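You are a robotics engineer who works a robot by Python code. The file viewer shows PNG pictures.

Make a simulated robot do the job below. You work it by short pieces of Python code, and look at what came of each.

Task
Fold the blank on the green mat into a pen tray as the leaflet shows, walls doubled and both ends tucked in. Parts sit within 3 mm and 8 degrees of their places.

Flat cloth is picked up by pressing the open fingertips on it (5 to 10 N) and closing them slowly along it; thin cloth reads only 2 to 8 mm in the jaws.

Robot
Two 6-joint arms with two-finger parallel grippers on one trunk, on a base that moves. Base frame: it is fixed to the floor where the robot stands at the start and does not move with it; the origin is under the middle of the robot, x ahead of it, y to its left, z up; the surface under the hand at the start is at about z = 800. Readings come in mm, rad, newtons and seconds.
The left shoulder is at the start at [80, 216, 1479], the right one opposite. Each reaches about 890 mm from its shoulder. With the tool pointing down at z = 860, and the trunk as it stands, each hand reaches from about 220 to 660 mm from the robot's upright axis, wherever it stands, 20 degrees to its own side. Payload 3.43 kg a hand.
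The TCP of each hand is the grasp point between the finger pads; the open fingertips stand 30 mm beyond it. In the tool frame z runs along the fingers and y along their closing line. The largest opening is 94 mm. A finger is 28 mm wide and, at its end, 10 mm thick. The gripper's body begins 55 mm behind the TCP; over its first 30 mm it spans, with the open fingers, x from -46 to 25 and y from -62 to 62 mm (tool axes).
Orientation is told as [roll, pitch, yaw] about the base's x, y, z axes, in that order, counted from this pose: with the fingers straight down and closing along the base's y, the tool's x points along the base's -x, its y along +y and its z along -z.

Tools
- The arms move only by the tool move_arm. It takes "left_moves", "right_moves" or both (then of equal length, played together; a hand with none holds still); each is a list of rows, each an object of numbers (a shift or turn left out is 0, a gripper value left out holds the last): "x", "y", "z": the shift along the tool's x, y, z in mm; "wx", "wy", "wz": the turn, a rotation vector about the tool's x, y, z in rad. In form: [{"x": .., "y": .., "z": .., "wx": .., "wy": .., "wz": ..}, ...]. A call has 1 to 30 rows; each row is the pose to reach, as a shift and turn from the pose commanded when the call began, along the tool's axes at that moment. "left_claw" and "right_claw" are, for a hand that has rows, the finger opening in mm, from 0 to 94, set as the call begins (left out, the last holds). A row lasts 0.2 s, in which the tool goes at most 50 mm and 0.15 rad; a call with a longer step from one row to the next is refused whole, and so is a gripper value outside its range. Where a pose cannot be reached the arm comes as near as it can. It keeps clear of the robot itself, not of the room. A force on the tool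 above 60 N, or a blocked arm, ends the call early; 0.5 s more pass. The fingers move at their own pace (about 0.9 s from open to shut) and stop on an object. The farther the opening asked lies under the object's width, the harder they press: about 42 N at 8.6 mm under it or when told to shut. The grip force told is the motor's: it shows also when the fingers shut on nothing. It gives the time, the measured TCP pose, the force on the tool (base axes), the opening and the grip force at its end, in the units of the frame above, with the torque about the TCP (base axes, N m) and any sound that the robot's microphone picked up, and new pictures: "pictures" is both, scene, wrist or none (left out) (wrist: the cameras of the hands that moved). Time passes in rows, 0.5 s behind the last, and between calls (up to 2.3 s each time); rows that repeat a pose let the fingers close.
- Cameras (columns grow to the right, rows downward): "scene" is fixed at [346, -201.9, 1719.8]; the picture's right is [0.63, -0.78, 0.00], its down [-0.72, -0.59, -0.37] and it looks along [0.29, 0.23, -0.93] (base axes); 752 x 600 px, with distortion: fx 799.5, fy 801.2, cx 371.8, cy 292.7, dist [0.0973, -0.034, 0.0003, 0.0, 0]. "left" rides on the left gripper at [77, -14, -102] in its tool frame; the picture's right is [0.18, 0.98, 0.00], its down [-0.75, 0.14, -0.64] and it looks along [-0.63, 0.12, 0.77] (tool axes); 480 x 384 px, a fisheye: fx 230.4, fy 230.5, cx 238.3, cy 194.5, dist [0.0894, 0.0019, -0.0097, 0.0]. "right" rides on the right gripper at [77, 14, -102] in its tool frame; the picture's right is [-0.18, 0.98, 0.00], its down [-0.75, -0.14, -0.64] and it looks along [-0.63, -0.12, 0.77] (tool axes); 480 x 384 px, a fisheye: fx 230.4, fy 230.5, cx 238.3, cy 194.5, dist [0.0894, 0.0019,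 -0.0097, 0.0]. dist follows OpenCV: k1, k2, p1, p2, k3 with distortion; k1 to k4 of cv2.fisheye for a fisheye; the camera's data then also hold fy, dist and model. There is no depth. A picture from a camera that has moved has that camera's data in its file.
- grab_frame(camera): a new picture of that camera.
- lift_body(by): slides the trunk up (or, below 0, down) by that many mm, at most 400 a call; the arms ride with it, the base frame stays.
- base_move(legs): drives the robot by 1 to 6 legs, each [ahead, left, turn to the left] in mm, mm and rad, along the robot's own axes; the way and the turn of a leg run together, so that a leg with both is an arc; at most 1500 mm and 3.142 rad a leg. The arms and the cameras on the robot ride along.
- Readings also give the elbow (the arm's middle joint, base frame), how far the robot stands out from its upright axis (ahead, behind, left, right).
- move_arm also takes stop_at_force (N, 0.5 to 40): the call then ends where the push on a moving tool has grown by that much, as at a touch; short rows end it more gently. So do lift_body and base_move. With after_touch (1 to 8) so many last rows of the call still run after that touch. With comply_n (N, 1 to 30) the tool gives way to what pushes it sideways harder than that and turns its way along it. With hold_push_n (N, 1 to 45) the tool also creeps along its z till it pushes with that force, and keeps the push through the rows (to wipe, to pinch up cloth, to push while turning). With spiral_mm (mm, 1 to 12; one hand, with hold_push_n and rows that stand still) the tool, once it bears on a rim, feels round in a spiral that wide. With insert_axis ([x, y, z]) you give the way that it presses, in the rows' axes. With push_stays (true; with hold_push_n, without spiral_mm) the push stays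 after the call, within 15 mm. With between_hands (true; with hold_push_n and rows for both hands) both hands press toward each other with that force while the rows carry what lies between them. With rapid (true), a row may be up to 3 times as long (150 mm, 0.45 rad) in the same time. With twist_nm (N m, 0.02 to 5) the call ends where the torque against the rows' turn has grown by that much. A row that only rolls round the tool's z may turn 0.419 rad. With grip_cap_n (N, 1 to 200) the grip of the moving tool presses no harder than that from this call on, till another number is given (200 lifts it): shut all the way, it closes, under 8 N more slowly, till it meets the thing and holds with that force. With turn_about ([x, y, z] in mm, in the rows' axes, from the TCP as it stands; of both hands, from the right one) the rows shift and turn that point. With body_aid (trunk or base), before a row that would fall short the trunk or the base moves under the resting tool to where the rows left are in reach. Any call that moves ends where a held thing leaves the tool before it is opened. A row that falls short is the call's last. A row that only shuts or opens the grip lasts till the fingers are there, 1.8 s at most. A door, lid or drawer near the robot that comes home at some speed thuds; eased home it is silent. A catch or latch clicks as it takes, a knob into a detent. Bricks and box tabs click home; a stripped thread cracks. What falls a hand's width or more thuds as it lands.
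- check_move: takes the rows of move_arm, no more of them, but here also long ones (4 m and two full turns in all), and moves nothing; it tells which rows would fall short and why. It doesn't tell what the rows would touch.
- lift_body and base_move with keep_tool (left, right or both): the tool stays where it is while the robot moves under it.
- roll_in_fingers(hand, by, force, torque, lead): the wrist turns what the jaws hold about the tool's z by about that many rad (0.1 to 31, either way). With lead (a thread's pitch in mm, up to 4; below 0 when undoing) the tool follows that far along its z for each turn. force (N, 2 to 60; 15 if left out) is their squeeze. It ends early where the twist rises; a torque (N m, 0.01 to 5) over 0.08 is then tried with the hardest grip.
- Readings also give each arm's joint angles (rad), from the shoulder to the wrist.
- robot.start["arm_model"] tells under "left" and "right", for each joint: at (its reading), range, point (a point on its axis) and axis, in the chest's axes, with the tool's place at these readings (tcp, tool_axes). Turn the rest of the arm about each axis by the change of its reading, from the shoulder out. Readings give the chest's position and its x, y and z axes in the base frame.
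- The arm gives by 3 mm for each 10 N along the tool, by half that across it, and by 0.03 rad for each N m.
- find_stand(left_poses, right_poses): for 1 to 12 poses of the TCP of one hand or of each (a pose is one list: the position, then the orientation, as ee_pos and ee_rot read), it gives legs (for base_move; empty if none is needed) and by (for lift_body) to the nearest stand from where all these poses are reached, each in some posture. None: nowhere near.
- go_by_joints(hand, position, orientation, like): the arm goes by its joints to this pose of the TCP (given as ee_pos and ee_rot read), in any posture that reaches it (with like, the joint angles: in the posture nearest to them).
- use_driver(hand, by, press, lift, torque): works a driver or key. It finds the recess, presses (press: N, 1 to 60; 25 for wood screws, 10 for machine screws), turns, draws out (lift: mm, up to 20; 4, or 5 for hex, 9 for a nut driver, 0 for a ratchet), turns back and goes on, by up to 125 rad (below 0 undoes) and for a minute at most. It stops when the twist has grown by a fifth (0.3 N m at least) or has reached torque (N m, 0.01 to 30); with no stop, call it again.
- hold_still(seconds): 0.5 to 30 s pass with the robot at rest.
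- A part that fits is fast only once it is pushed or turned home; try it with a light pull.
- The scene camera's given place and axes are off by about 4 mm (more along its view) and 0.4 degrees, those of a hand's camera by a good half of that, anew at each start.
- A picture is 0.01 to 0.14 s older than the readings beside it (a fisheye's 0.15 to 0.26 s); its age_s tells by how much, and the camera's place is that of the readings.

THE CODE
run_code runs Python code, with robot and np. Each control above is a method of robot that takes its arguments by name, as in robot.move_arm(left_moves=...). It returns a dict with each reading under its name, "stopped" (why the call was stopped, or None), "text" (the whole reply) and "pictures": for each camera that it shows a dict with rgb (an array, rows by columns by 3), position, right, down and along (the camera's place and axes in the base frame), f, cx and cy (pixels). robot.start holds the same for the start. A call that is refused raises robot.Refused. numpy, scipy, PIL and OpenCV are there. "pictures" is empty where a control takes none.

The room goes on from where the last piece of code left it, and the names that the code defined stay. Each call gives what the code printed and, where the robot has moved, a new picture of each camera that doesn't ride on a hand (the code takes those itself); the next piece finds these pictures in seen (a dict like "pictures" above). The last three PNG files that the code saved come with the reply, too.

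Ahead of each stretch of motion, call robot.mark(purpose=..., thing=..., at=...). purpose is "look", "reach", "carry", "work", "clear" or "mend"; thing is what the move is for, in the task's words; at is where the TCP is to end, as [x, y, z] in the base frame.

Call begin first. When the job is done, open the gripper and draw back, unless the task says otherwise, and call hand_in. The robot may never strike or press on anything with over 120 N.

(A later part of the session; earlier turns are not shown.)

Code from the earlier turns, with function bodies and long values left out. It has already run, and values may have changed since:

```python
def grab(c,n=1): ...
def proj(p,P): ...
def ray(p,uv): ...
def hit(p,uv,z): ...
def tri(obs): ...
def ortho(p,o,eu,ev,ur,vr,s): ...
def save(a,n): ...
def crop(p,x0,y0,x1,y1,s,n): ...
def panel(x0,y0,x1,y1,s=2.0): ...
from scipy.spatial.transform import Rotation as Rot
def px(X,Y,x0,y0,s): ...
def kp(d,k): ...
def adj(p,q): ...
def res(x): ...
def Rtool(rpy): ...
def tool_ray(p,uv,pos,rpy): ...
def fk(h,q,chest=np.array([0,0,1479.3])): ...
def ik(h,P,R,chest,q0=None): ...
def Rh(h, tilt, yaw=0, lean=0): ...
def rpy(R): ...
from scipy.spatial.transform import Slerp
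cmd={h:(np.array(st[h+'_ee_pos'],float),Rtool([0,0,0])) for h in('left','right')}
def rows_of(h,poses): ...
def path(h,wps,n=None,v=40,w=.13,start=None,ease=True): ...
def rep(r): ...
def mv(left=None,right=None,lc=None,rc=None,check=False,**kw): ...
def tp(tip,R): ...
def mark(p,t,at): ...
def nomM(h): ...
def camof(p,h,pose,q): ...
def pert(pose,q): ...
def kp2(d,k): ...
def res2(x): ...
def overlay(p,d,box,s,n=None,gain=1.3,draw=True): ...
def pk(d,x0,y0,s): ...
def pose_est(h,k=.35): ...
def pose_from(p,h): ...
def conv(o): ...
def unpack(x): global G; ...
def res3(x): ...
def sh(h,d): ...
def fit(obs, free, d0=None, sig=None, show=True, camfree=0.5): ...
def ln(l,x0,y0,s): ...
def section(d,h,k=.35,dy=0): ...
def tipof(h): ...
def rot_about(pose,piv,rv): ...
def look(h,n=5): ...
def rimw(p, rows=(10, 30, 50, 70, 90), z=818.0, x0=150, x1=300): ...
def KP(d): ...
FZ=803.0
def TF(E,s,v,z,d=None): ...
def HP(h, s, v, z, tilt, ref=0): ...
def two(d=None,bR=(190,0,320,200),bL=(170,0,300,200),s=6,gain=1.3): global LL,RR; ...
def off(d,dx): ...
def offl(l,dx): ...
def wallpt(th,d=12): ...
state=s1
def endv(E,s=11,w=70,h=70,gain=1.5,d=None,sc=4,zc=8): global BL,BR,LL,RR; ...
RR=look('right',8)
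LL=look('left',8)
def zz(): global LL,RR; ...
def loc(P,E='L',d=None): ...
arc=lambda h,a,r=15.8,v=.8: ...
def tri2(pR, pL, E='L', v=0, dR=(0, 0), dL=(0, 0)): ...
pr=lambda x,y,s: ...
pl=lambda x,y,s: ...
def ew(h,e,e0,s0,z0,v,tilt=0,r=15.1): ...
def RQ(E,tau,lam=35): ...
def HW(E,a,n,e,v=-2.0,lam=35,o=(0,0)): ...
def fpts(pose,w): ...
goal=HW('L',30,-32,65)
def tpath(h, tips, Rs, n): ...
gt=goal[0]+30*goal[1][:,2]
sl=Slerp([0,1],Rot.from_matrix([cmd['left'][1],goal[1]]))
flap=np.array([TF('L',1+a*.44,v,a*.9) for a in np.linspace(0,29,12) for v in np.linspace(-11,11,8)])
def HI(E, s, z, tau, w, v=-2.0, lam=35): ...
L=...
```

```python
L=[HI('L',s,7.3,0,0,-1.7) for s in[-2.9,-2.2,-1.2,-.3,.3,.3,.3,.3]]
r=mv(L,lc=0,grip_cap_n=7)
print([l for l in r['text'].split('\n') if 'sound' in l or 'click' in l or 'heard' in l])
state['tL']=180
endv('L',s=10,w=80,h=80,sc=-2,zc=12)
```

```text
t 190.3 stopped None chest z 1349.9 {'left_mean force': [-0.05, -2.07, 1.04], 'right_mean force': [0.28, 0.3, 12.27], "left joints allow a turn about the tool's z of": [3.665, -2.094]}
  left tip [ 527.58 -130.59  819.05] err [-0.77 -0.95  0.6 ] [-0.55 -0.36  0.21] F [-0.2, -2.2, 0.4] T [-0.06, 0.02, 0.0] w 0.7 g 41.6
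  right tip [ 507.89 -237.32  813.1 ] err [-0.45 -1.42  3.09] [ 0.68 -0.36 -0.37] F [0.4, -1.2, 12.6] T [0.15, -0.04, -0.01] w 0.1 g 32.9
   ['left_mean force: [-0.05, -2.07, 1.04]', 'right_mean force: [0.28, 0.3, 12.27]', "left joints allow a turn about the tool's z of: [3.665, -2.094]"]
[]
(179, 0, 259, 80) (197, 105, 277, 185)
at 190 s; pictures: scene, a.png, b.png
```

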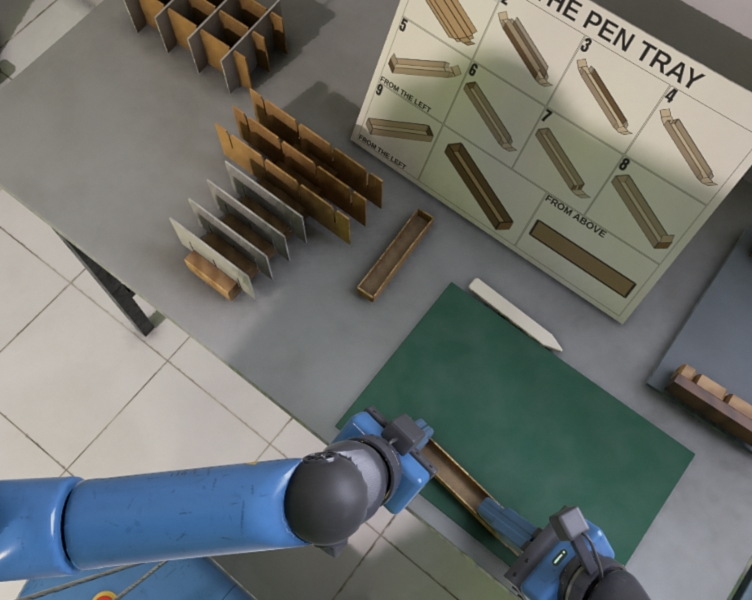

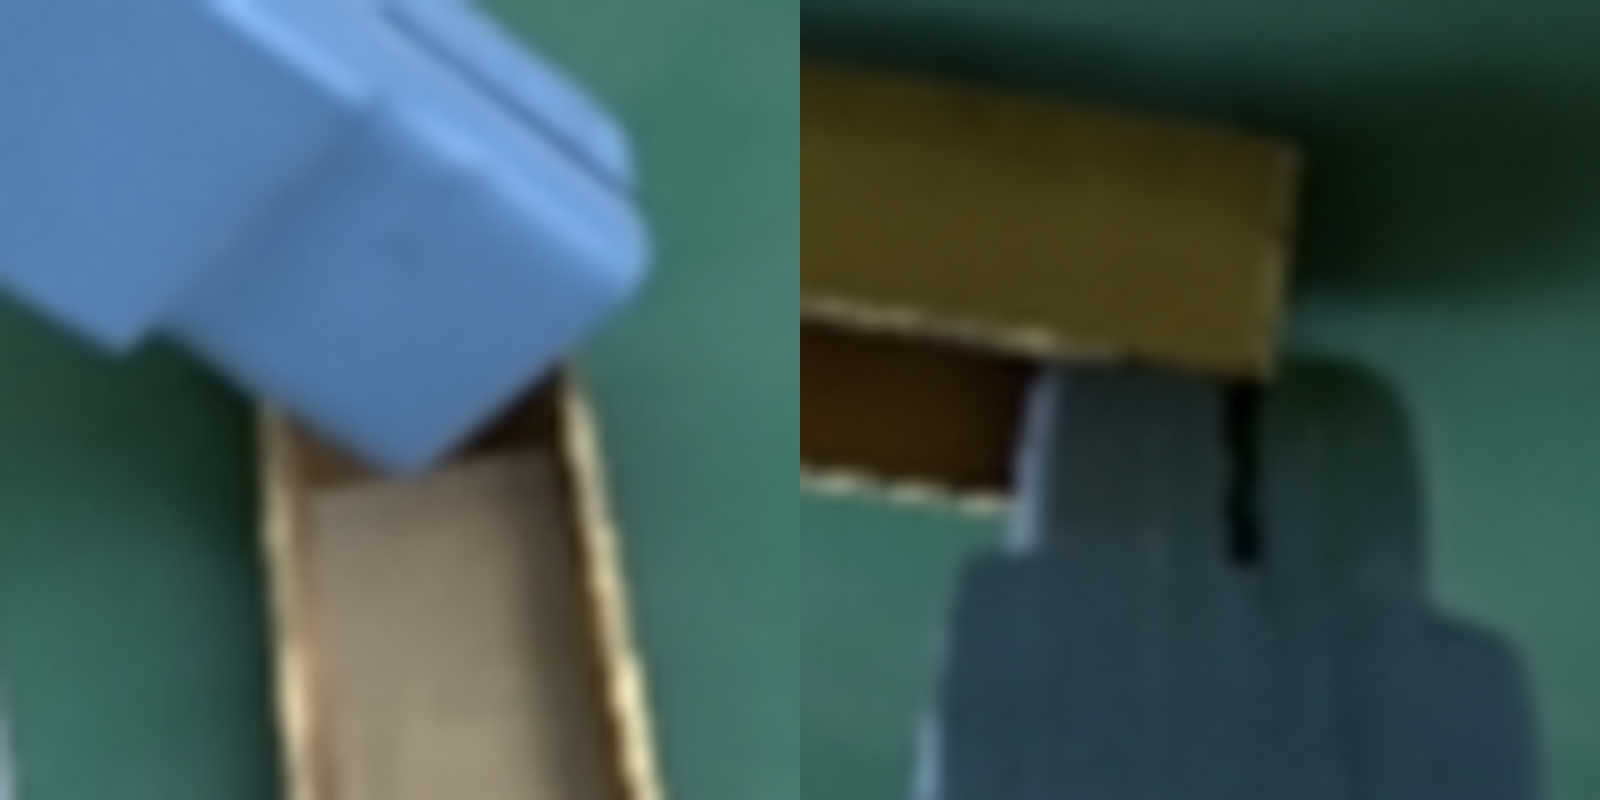

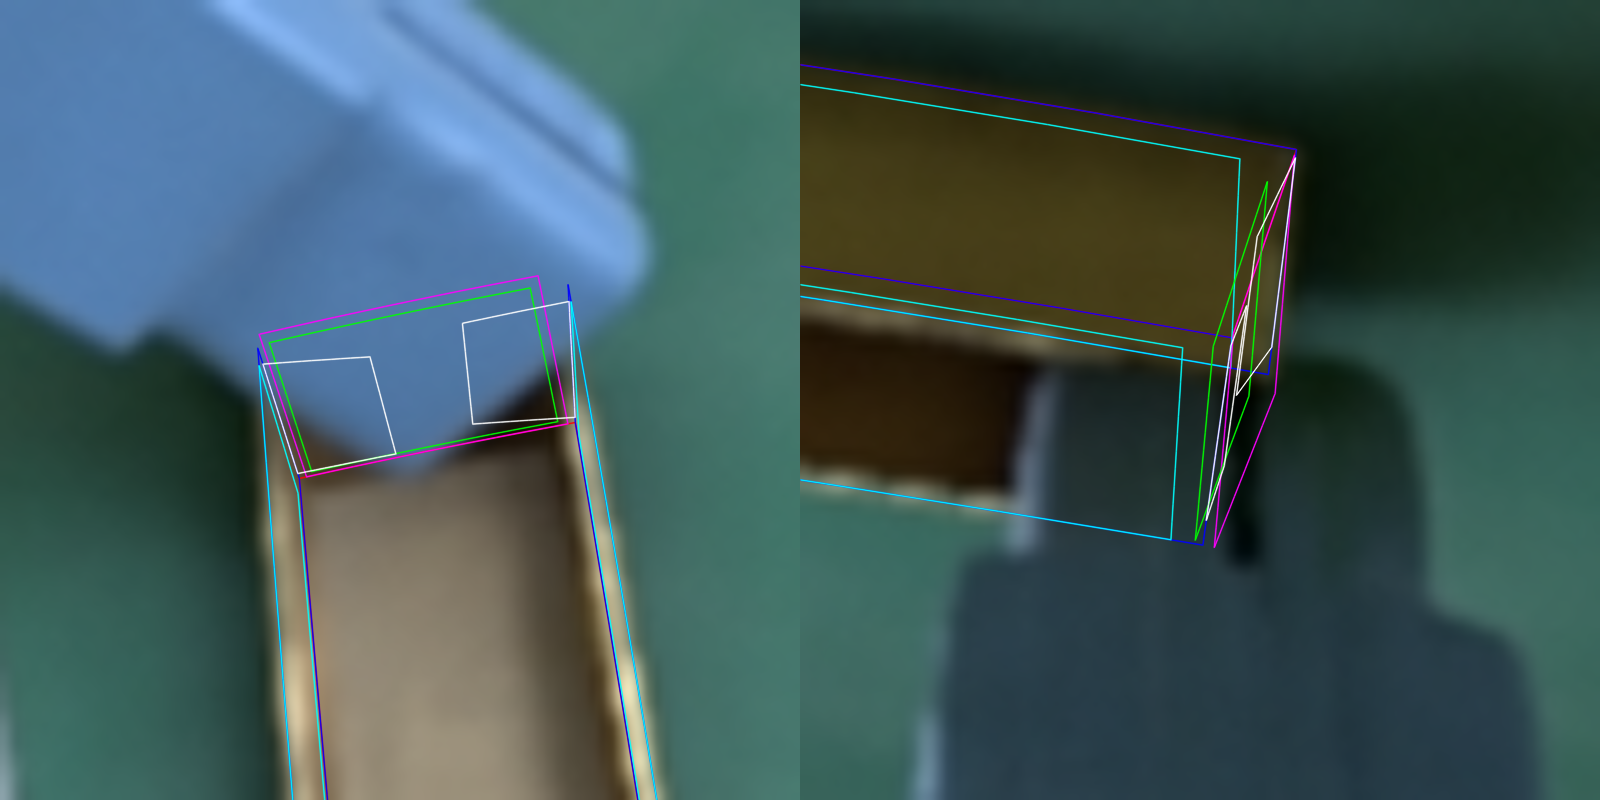

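```python
print([l.split(':')[0] for l in r['text'].split('\n')])
L=[HI('L',0,7.3,0,0,-1.7)]*6
r=mv(L,lc=14,grip_cap_n=200)
print([l for l in r['text'].split('\n') if 'sound' in l or 'click' in l or 'heard' in l])
endv('L',s=10,w=80,h=80,sc=-2,zc=12,gain=2)
save(np.hstack([overlay(RR,state,(180,0,300,160),6,None,1.5,False),overlay(LL,state,(0,40,300,232),5,None,2,False)]),'c.png')
```

```text
['t', 'left_ee_pos', 'left_ee_rot', 'left_wrist_force', 'left_mean force', 'left_wrist_torque', 'left_grip_width', 'left_grasp_force', 'left_joint angles', 'left_elbow', 'right_ee_pos', 'right_ee_rot', 'right_wrist_force', 'right_mean force', 'right_wrist_torque', 'right_grip_width', 'right_grasp_force', 'right_joint angles', 'right_elbow', "left joints allow a turn about the tool's z of", 'trunk travel left (down, up)', 'robot x, y, heading', 'stands out', 'chest position', 'chest axes']
t 192.1 stopped None chest z 1349.8 {'left_mean force': [0.23, 0.14, 0.2], 'right_mean force': [0.17, 0.15, 12.24], "left joints allow a turn about the tool's z of": [3.665, -2.094]}
  left tip [ 528.41 -129.73  818.03] err [ 0.26  0.15 -0.3 ] [-0.28  0.02  0.03] F [0.3, -0.3, 0.4] T [-0.01, 0.02, 0.02] w 13.4 g 0.0
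  right tip [ 508.09 -236.82  813.1 ] err [-0.25 -0.92  3.09] [ 0.68 -0.36 -0.37] F [0.4, 0.1, 12.4] T [0.22, -0.02, 0.03] w 0.1 g 32.1
   ['left_mean force: [0.23, 0.14, 0.2]', 'right_mean force: [0.17, 0.15, 12.24]', "left joints allow a turn about the tool's z of: [3.665, -2.094]"]
[]
(179, 0, 259, 80) (195, 106, 275, 186)
at 192 s; pictures: scene, a.png, b.png
```

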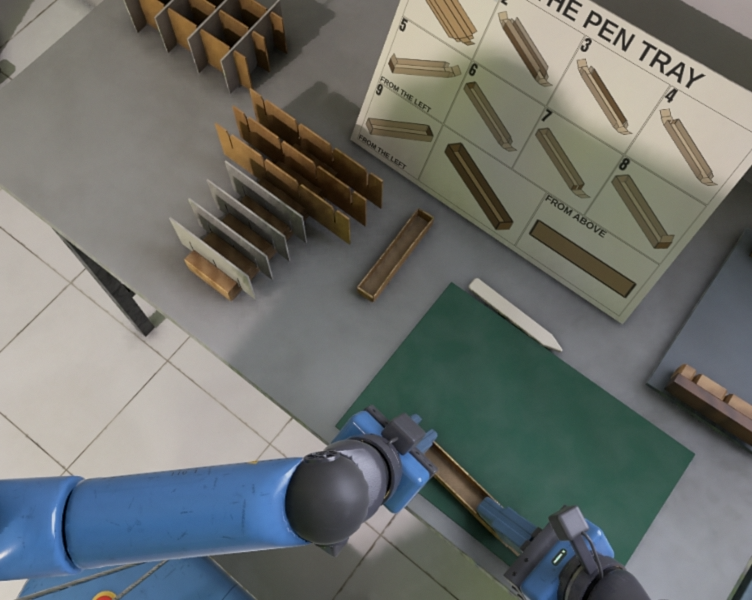

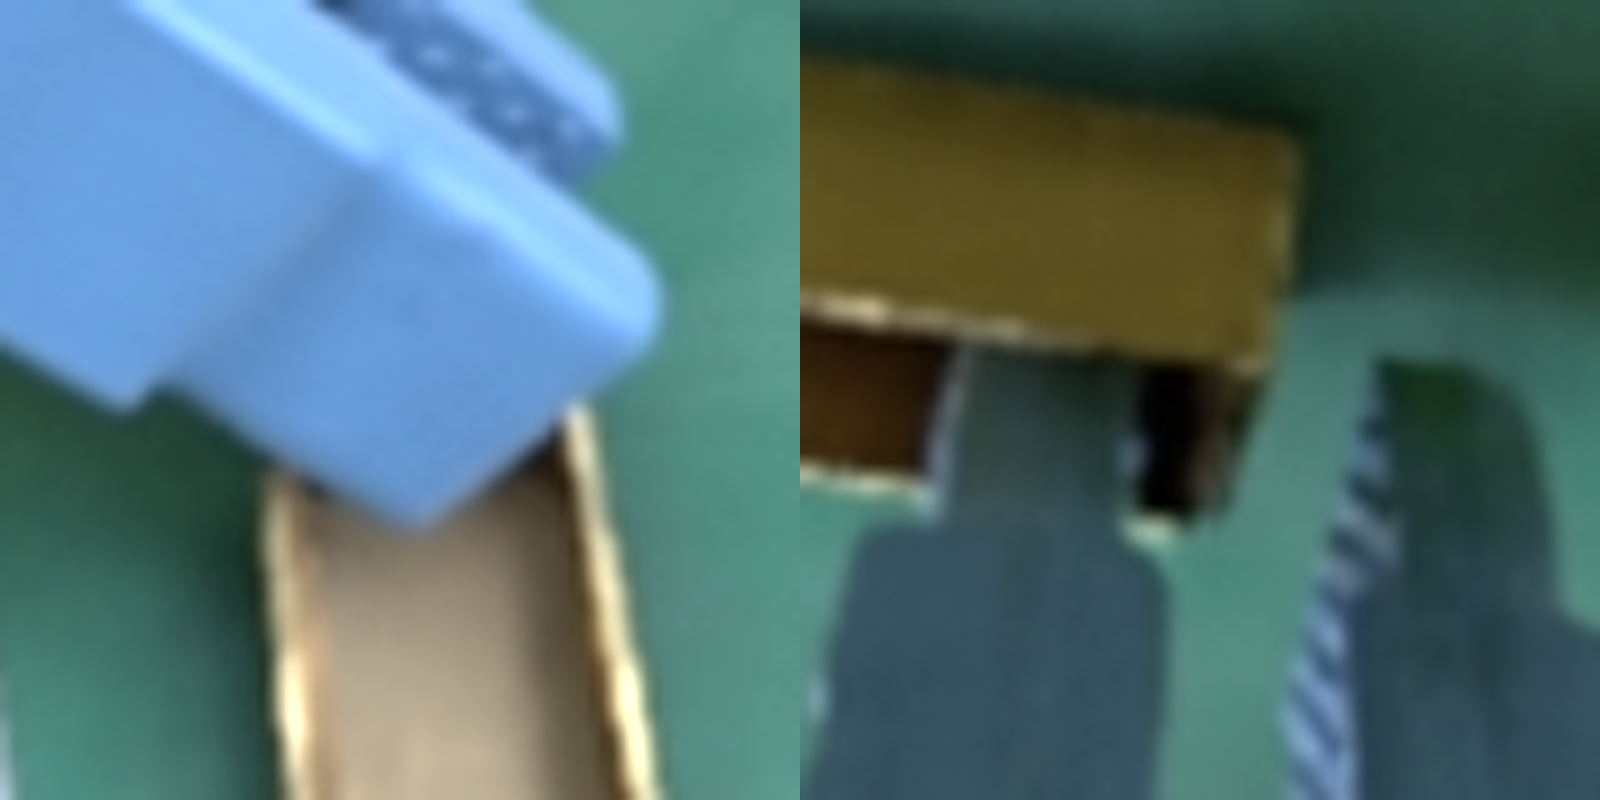

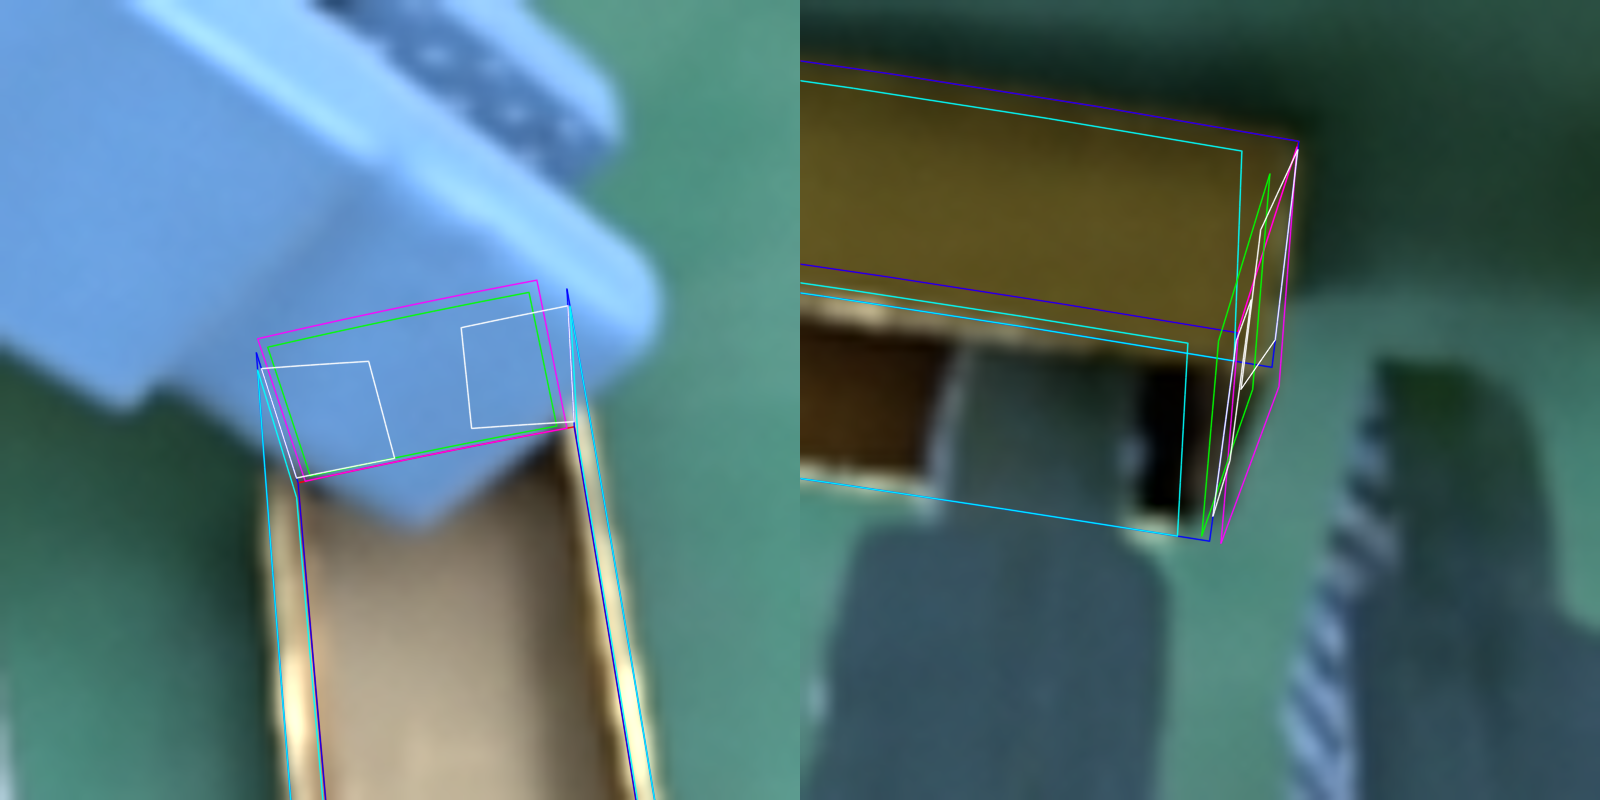

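```python
save(np.hstack([overlay(RR,state,(190,30,290,170),8,None,1.5,False),overlay(RR,state,(190,30,290,170),8,None,1.5,True)]),'a.png')
save(np.vstack([overlay(LL,state,(20,80,270,180),7,None,2,False),overlay(LL,state,(20,80,270,180),7,None,2,True)]),'b.png')
```

```text
at 192 s; pictures: a.png, b.png
```

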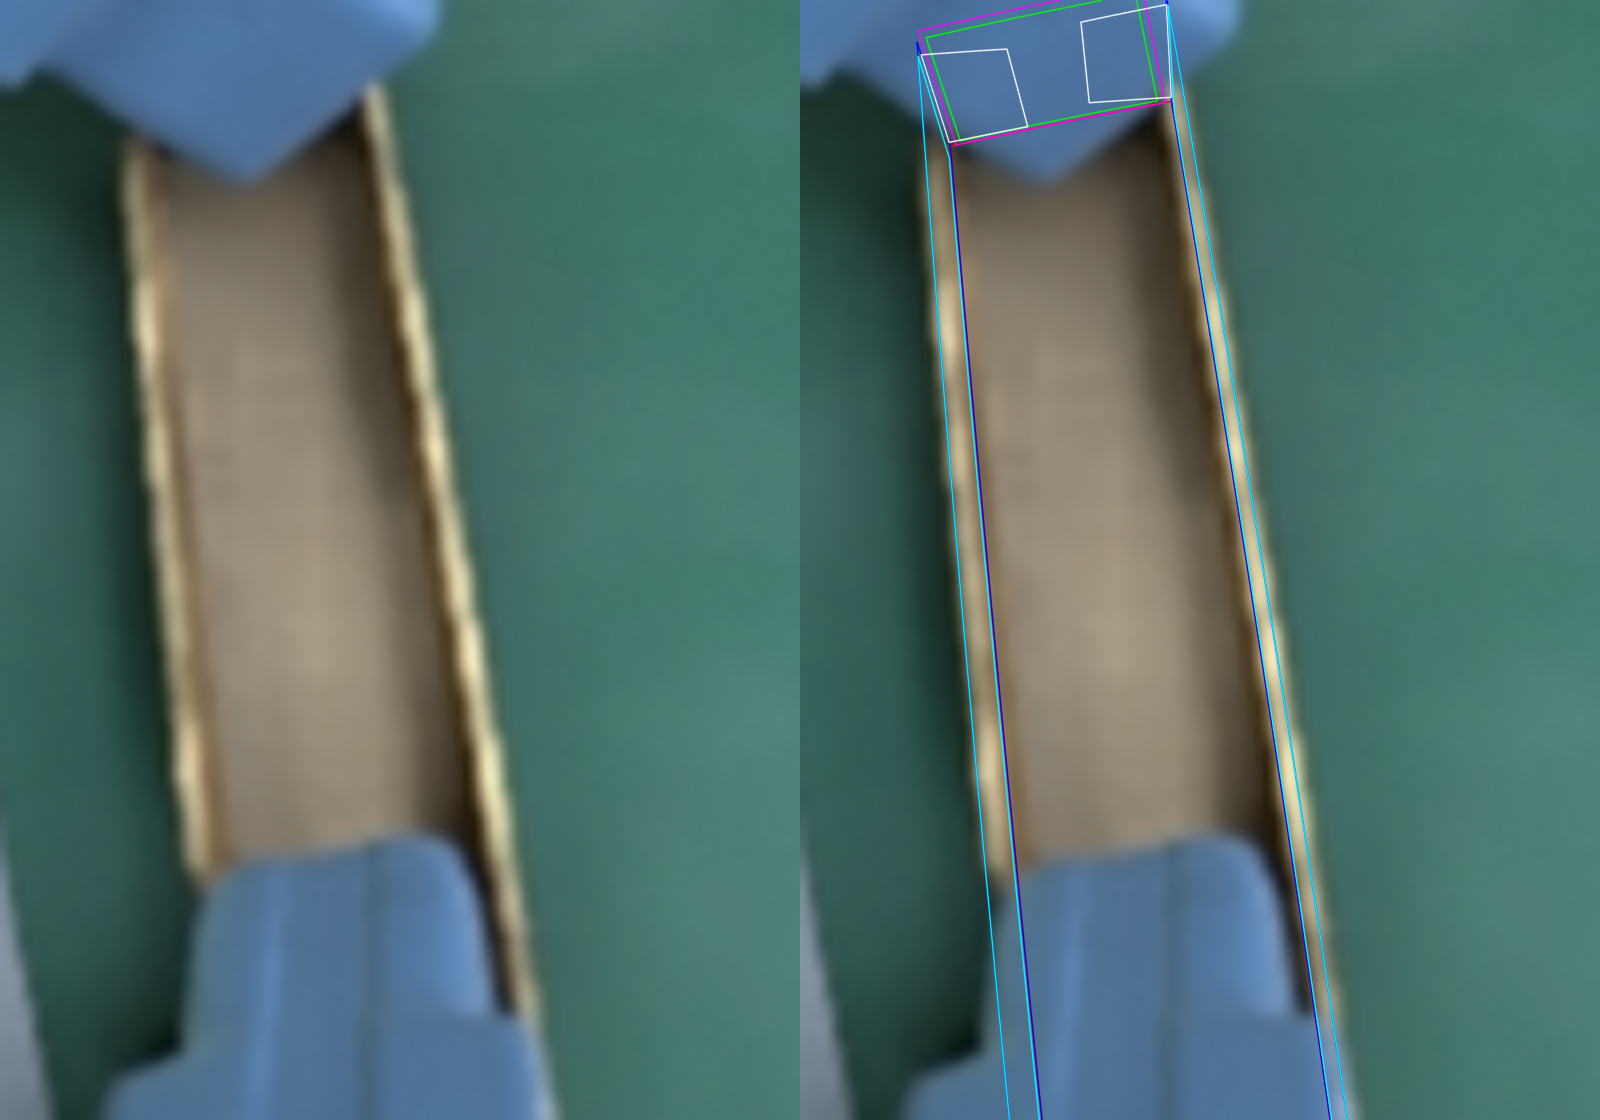

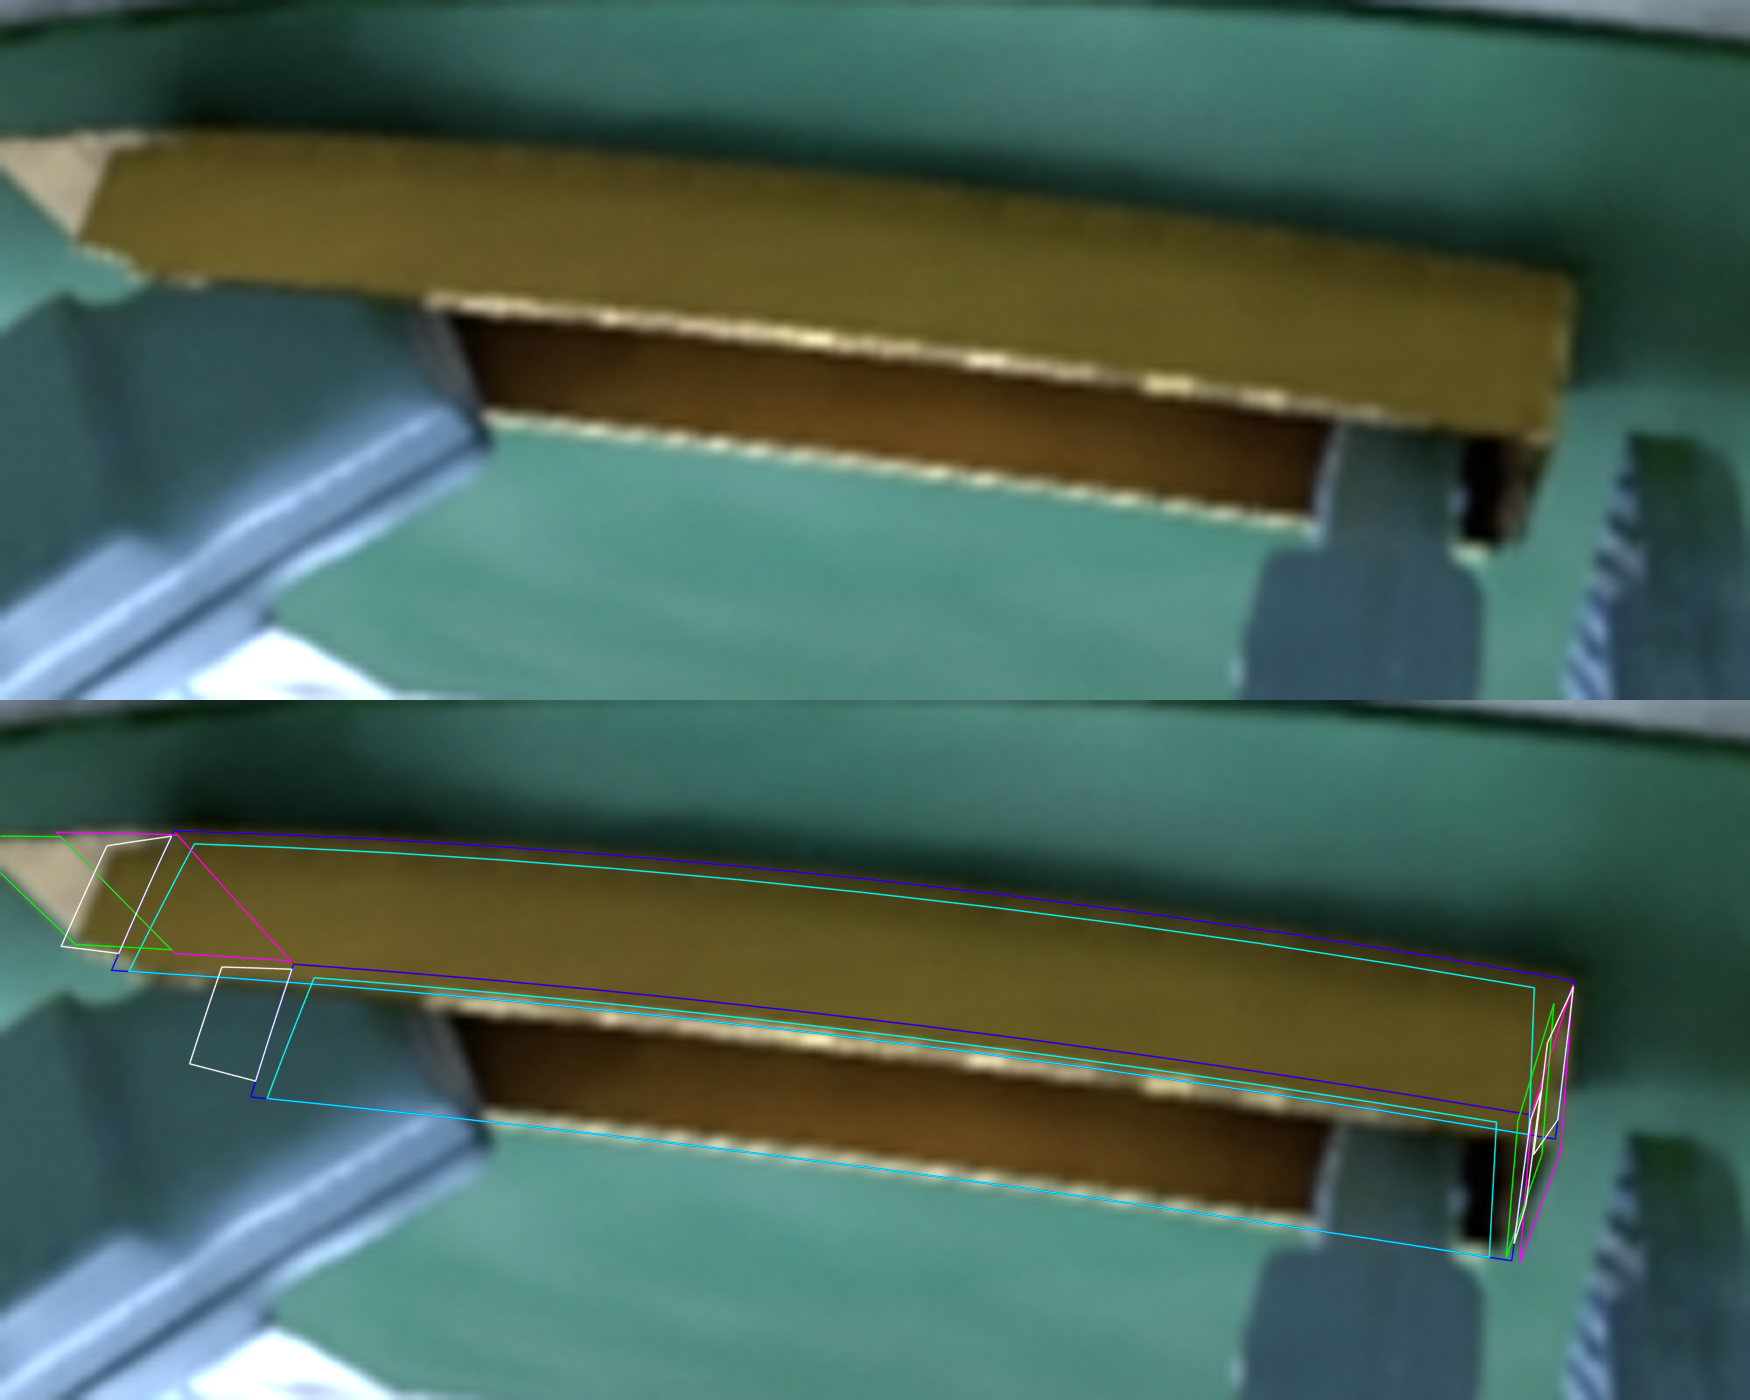

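```python
state['eL']=90;state['wN']=92;state['wF']=85
goal=HP('right',-9,0,1.6,0,14)
mark('reach','right ears',goal[0])
A=[HP('right',-16,0,2,50,-14),HP('right',-16,.6,8,50,-14),HP('right',-14,.6,17,48,-14),HP('right',-10,.6,24,42,-14)]
B=path('right',[HP('right',8,0,25,16,-14),HP('right',18,0,17,2,-14),goal],n=9,start=A[-1])
mv(right=A+B,check=True)
```

```text
every row is in reach
at 192 s; pictures: scene
```

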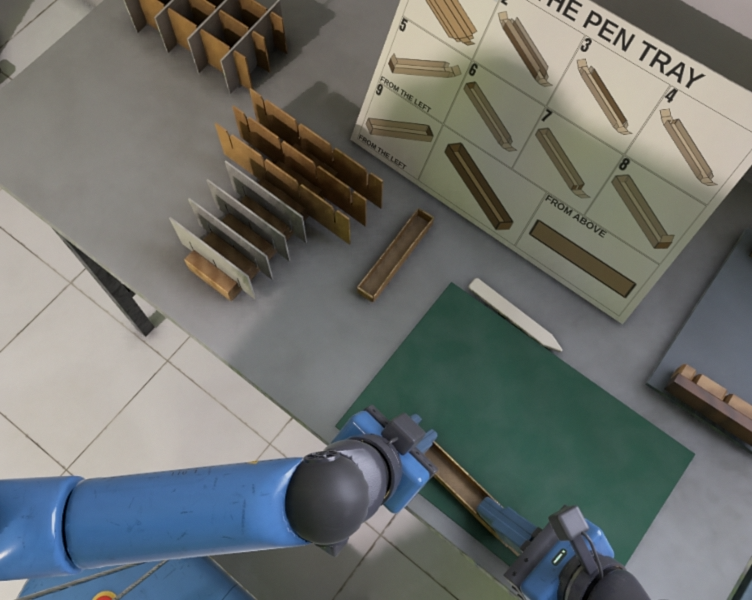

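```python
r=mv(right=A)
r=mv(right=B+[B[-1]]*2,rc=34)
def rv(s=10,gain=1.5,sc=5,zc=8,w=80,h=80):
    global RR,LL,BR,BL
    RR=look('right');LL=look('left')
    def bx(p):
        c=proj(p,[TF('R',sc,0,zc)])[0];x0=int(np.clip(c[0]-w/2,0,480-w));y0=int(np.clip(c[1]-h/2,0,384-h));return (x0,y0,x0+w,y0+h)
    BR=bx(RR);BL=bx(LL);print(BR,BL)
    for n,dr in(('a.png',False),('b.png',True)):
        save(np.hstack([overlay(RR,state,BR,s,None,gain,dr),overlay(LL,state,BL,s,None,gain*1.3,dr)]),n)
two(bR=(180,0,290,210),bL=(0,20,170,230),s=6,gain=1.5)
```

```text
t 193.3 stopped None chest z 1349.2 {"right joints allow a turn about the tool's z of": [1.571, -4.363]}
  left tip [ 529.24 -129.22  819.05] err [1.06 0.65 0.7 ] [-0.24 -0.04  0.  ] F [-0.2, -1.1, 1.4] T [0.0, 0.04, -0.01] w 13.4 g 0.1
  right tip [ 506.12 -241.76  836.67] err [-1.61 -0.11  0.24] [ 0.19  0.15 -0.2 ] F [-0.8, -0.4, 0.8] T [0.01, 0.01, -0.01] w 0.1 g 33.0
   ["right joints allow a turn about the tool's z of: [1.571, -4.363]"]
t 195.6 stopped None chest z 1349.2 {'left_mean force': [-0.2, -0.06, -0.02], 'right_mean force': [-0.22, 0.15, -0.47], "right joints allow a turn about the tool's z of": [1.396, -4.538]}
  left tip [ 529.25 -129.46  818.85] err [1.06 0.35 0.5 ] [-0.15 -0.05  0.07] F [-0.4, -0.2, -0.8] T [-0.02, 0.02, -0.01] w 13.4 g 0.0
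  right tip [ 504.18 -267.46  803.7 ] err [-0.49 -0.67 -0.9 ] [ 0.27 -0.14 -0.19] F [0.3, -0.5, -0.2] T [0.01, -0.01, 0.02] w 33.9 g 0.0
   ['left_mean force: [-0.2, -0.06, -0.02]', 'right_mean force: [-0.22, 0.15, -0.47]', "right joints allow a turn about the tool's z of: [1.396, -4.538]"]
at 196 s; pictures: scene, a.png, b.png
```

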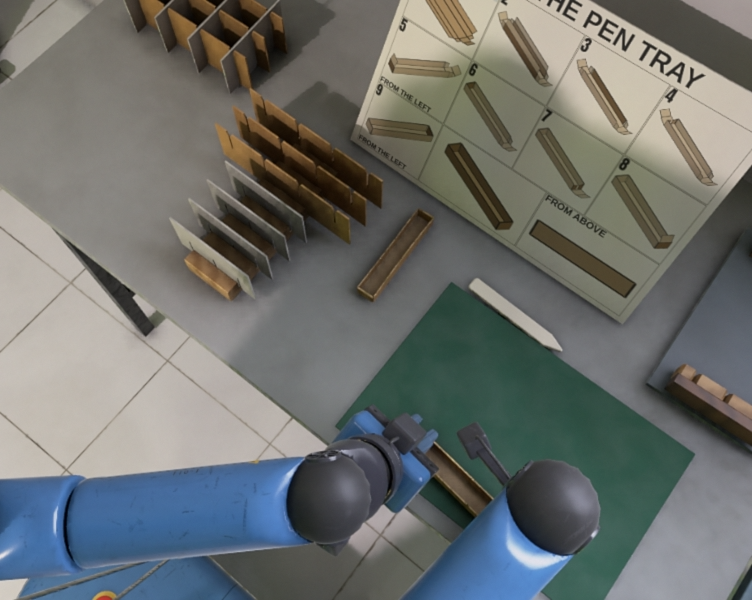

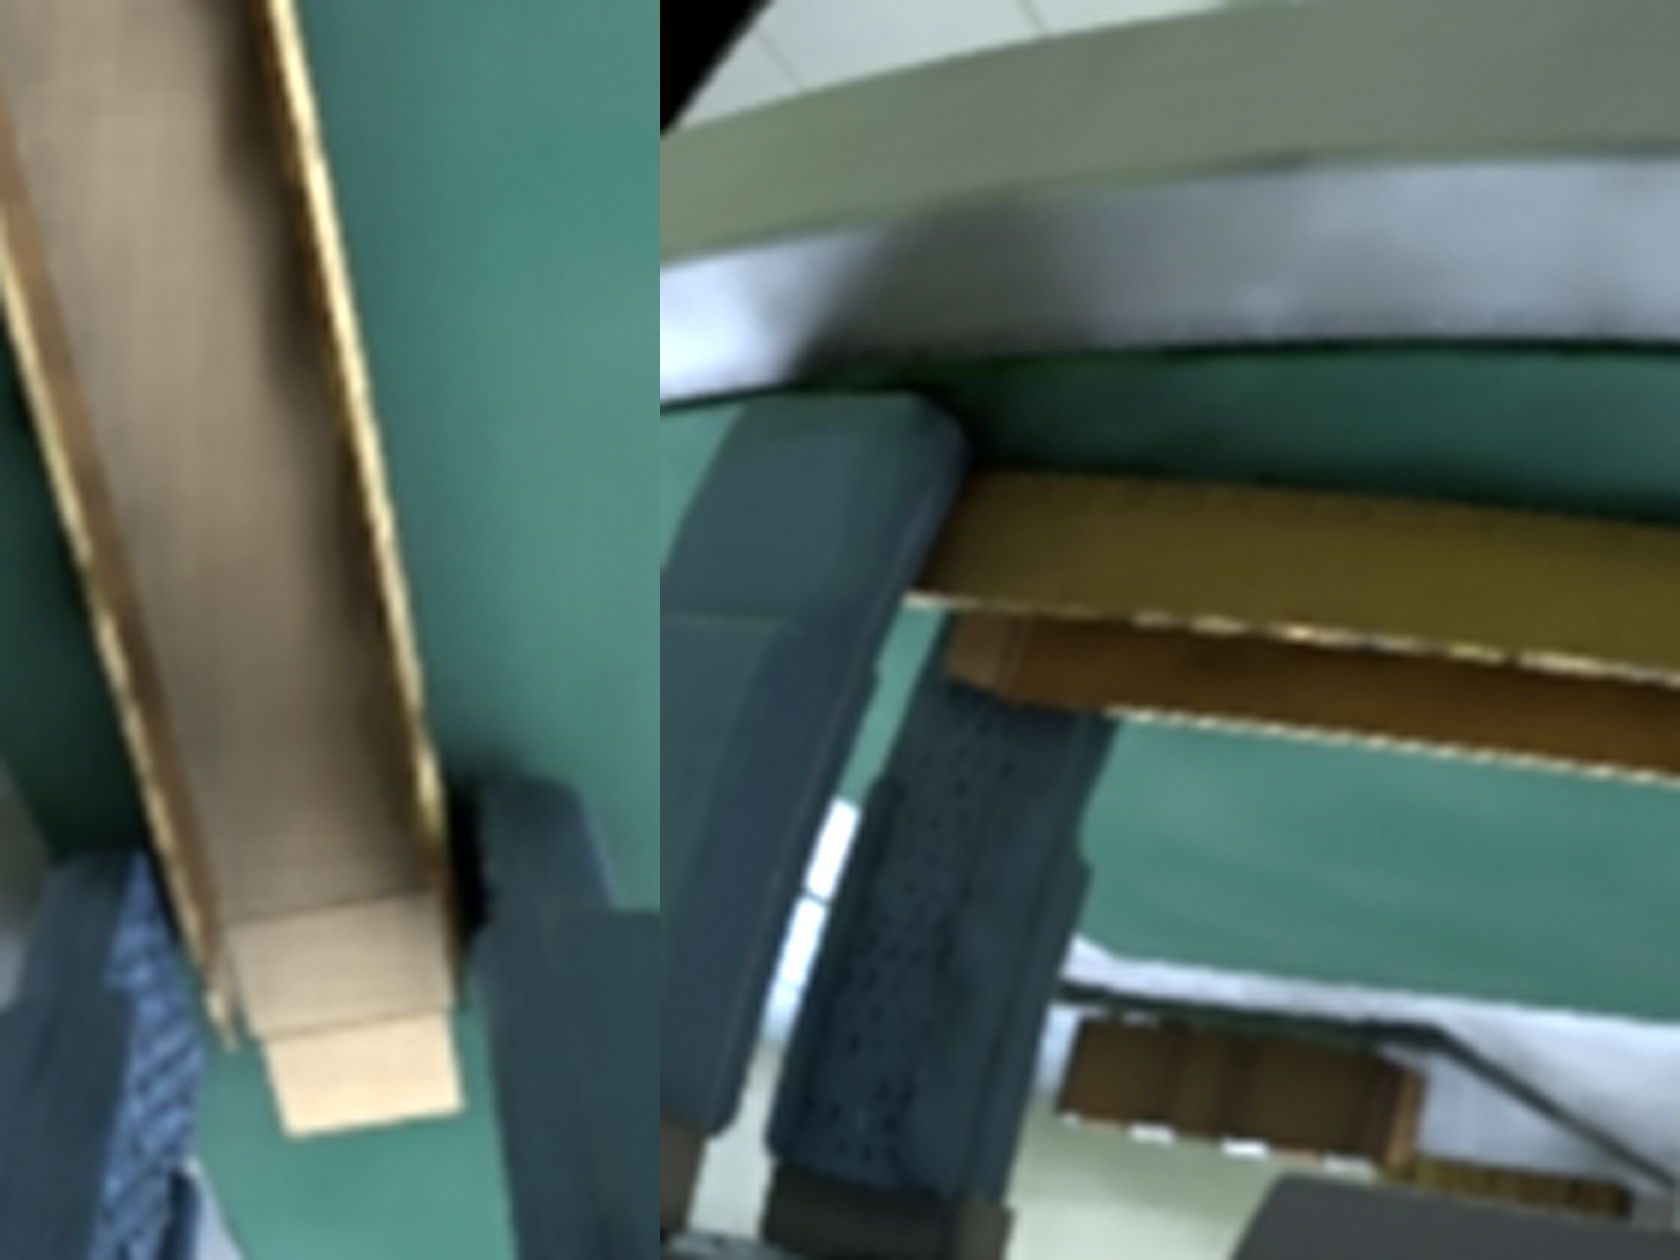

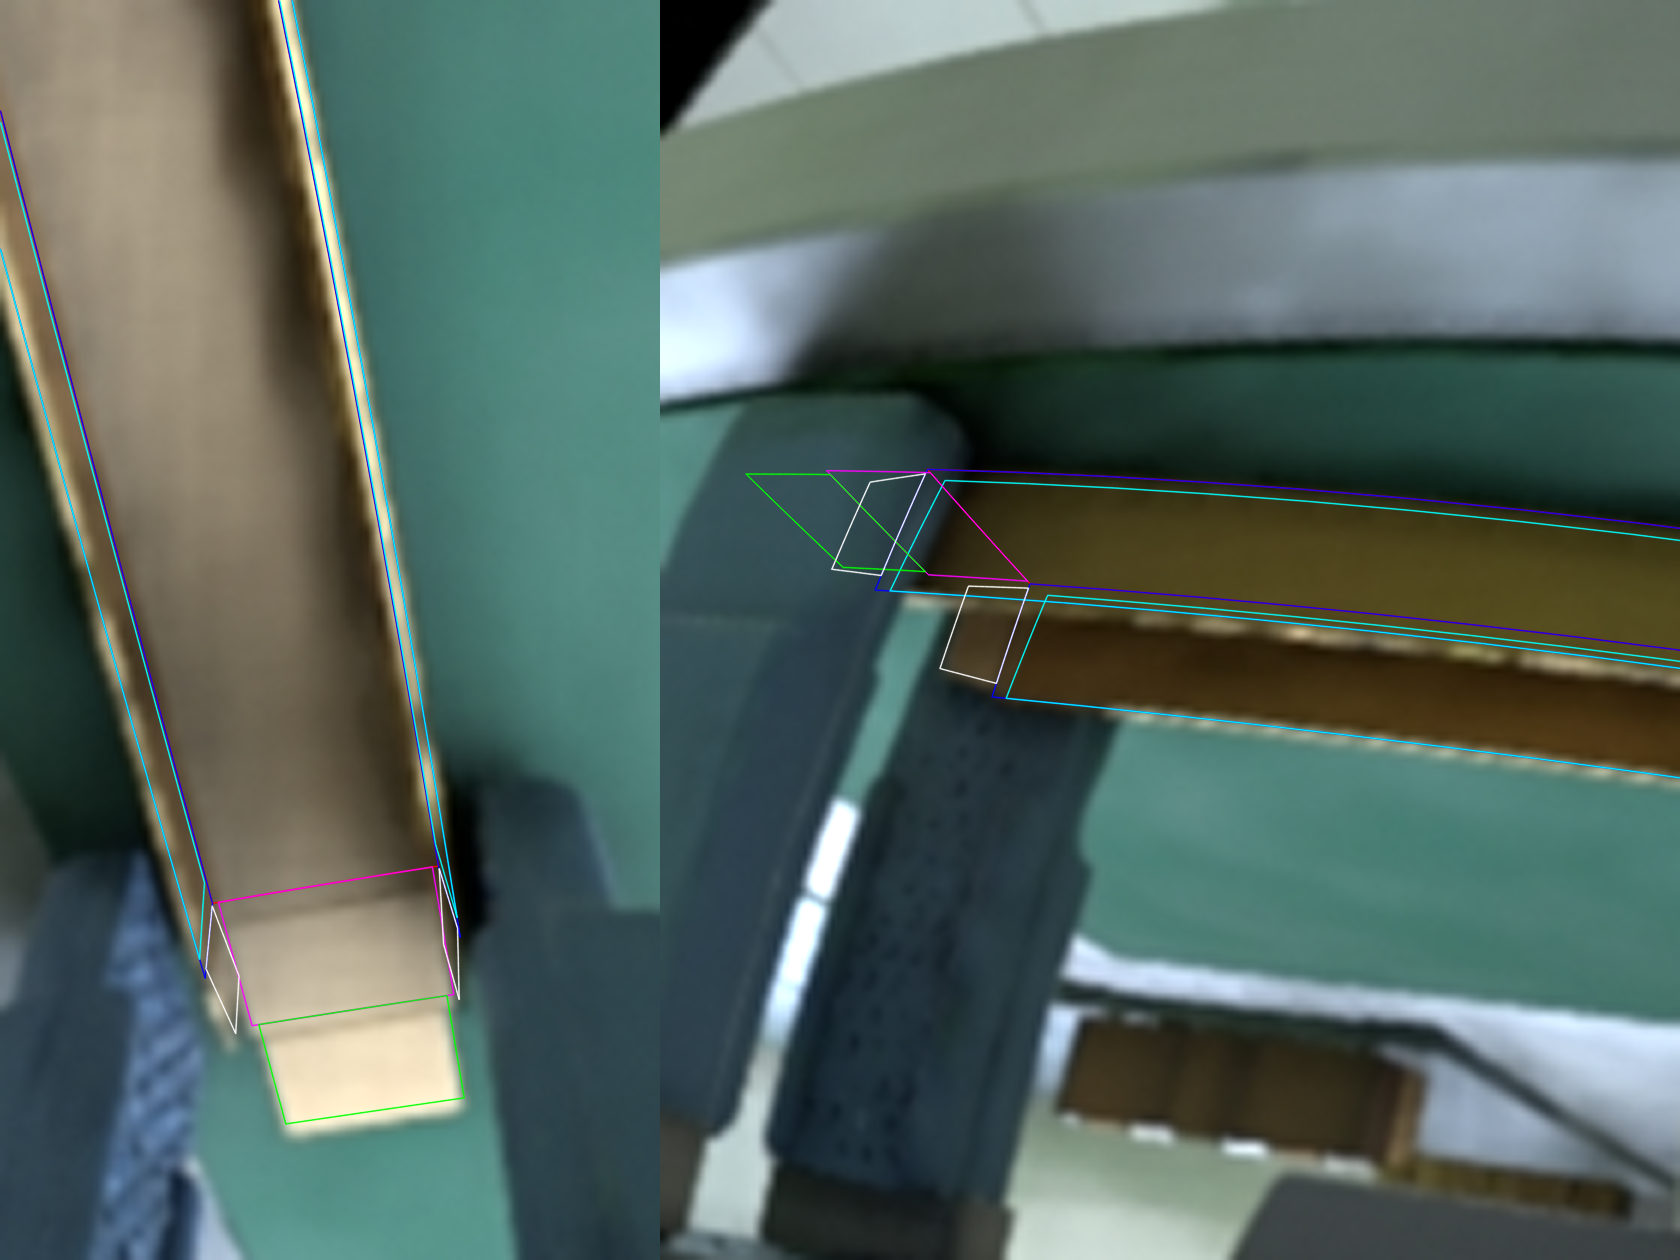

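```python
mark('work','long walls',HP('right',-9,0,.6,0,14)[0])
r=mv(right=[HP('right',-9,0,.6,0,14)]*5,rc=24.8,grip_cap_n=3)
state['wN']=91;state['wF']=90
two(bR=(180,0,290,210),bL=(0,20,170,230),s=6,gain=1.5)
print(rimw(RR,rows=(30,50,70,90,110),x0=160,x1=280).round(1))
```

```text
t 196.7 stopped None chest z 1349.2 {'left_mean force': [0.02, 0.07, 0.02], 'right_mean force': [-0.3, 0.24, 0.72], "right joints allow a turn about the tool's z of": [1.396, -4.538]}
  left tip [ 529.15 -129.36  818.95] err [0.96 0.45 0.6 ] [-0.15 -0.05  0.07] F [-0.6, 0.4, -0.2] T [0.0, -0.04, -0.02] w 13.4 g 0.1
  right tip [ 504.58 -266.76  804.  ] err [-0.09  0.03  0.4 ] [ 0.27 -0.14 -0.19] F [0.8, 0.5, 0.8] T [-0.01, 0.01, 0.0] w 24.5 g 1.9
   ['left_mean force: [0.02, 0.07, 0.02]', 'right_mean force: [-0.3, 0.24, 0.72]', "right joints allow a turn about the tool's z of: [1.396, -4.538]"]
[[ 501.   524.3   23.3 -187.9]
 [ 499.9  523.5   23.5 -197.3]
 [ 498.9  522.3   23.4 -206.9]
 [ 497.8  521.6   23.8 -217. ]
 [ 496.5  520.7   24.2 -227.6]]
at 197 s; pictures: scene, a.png, b.png
```

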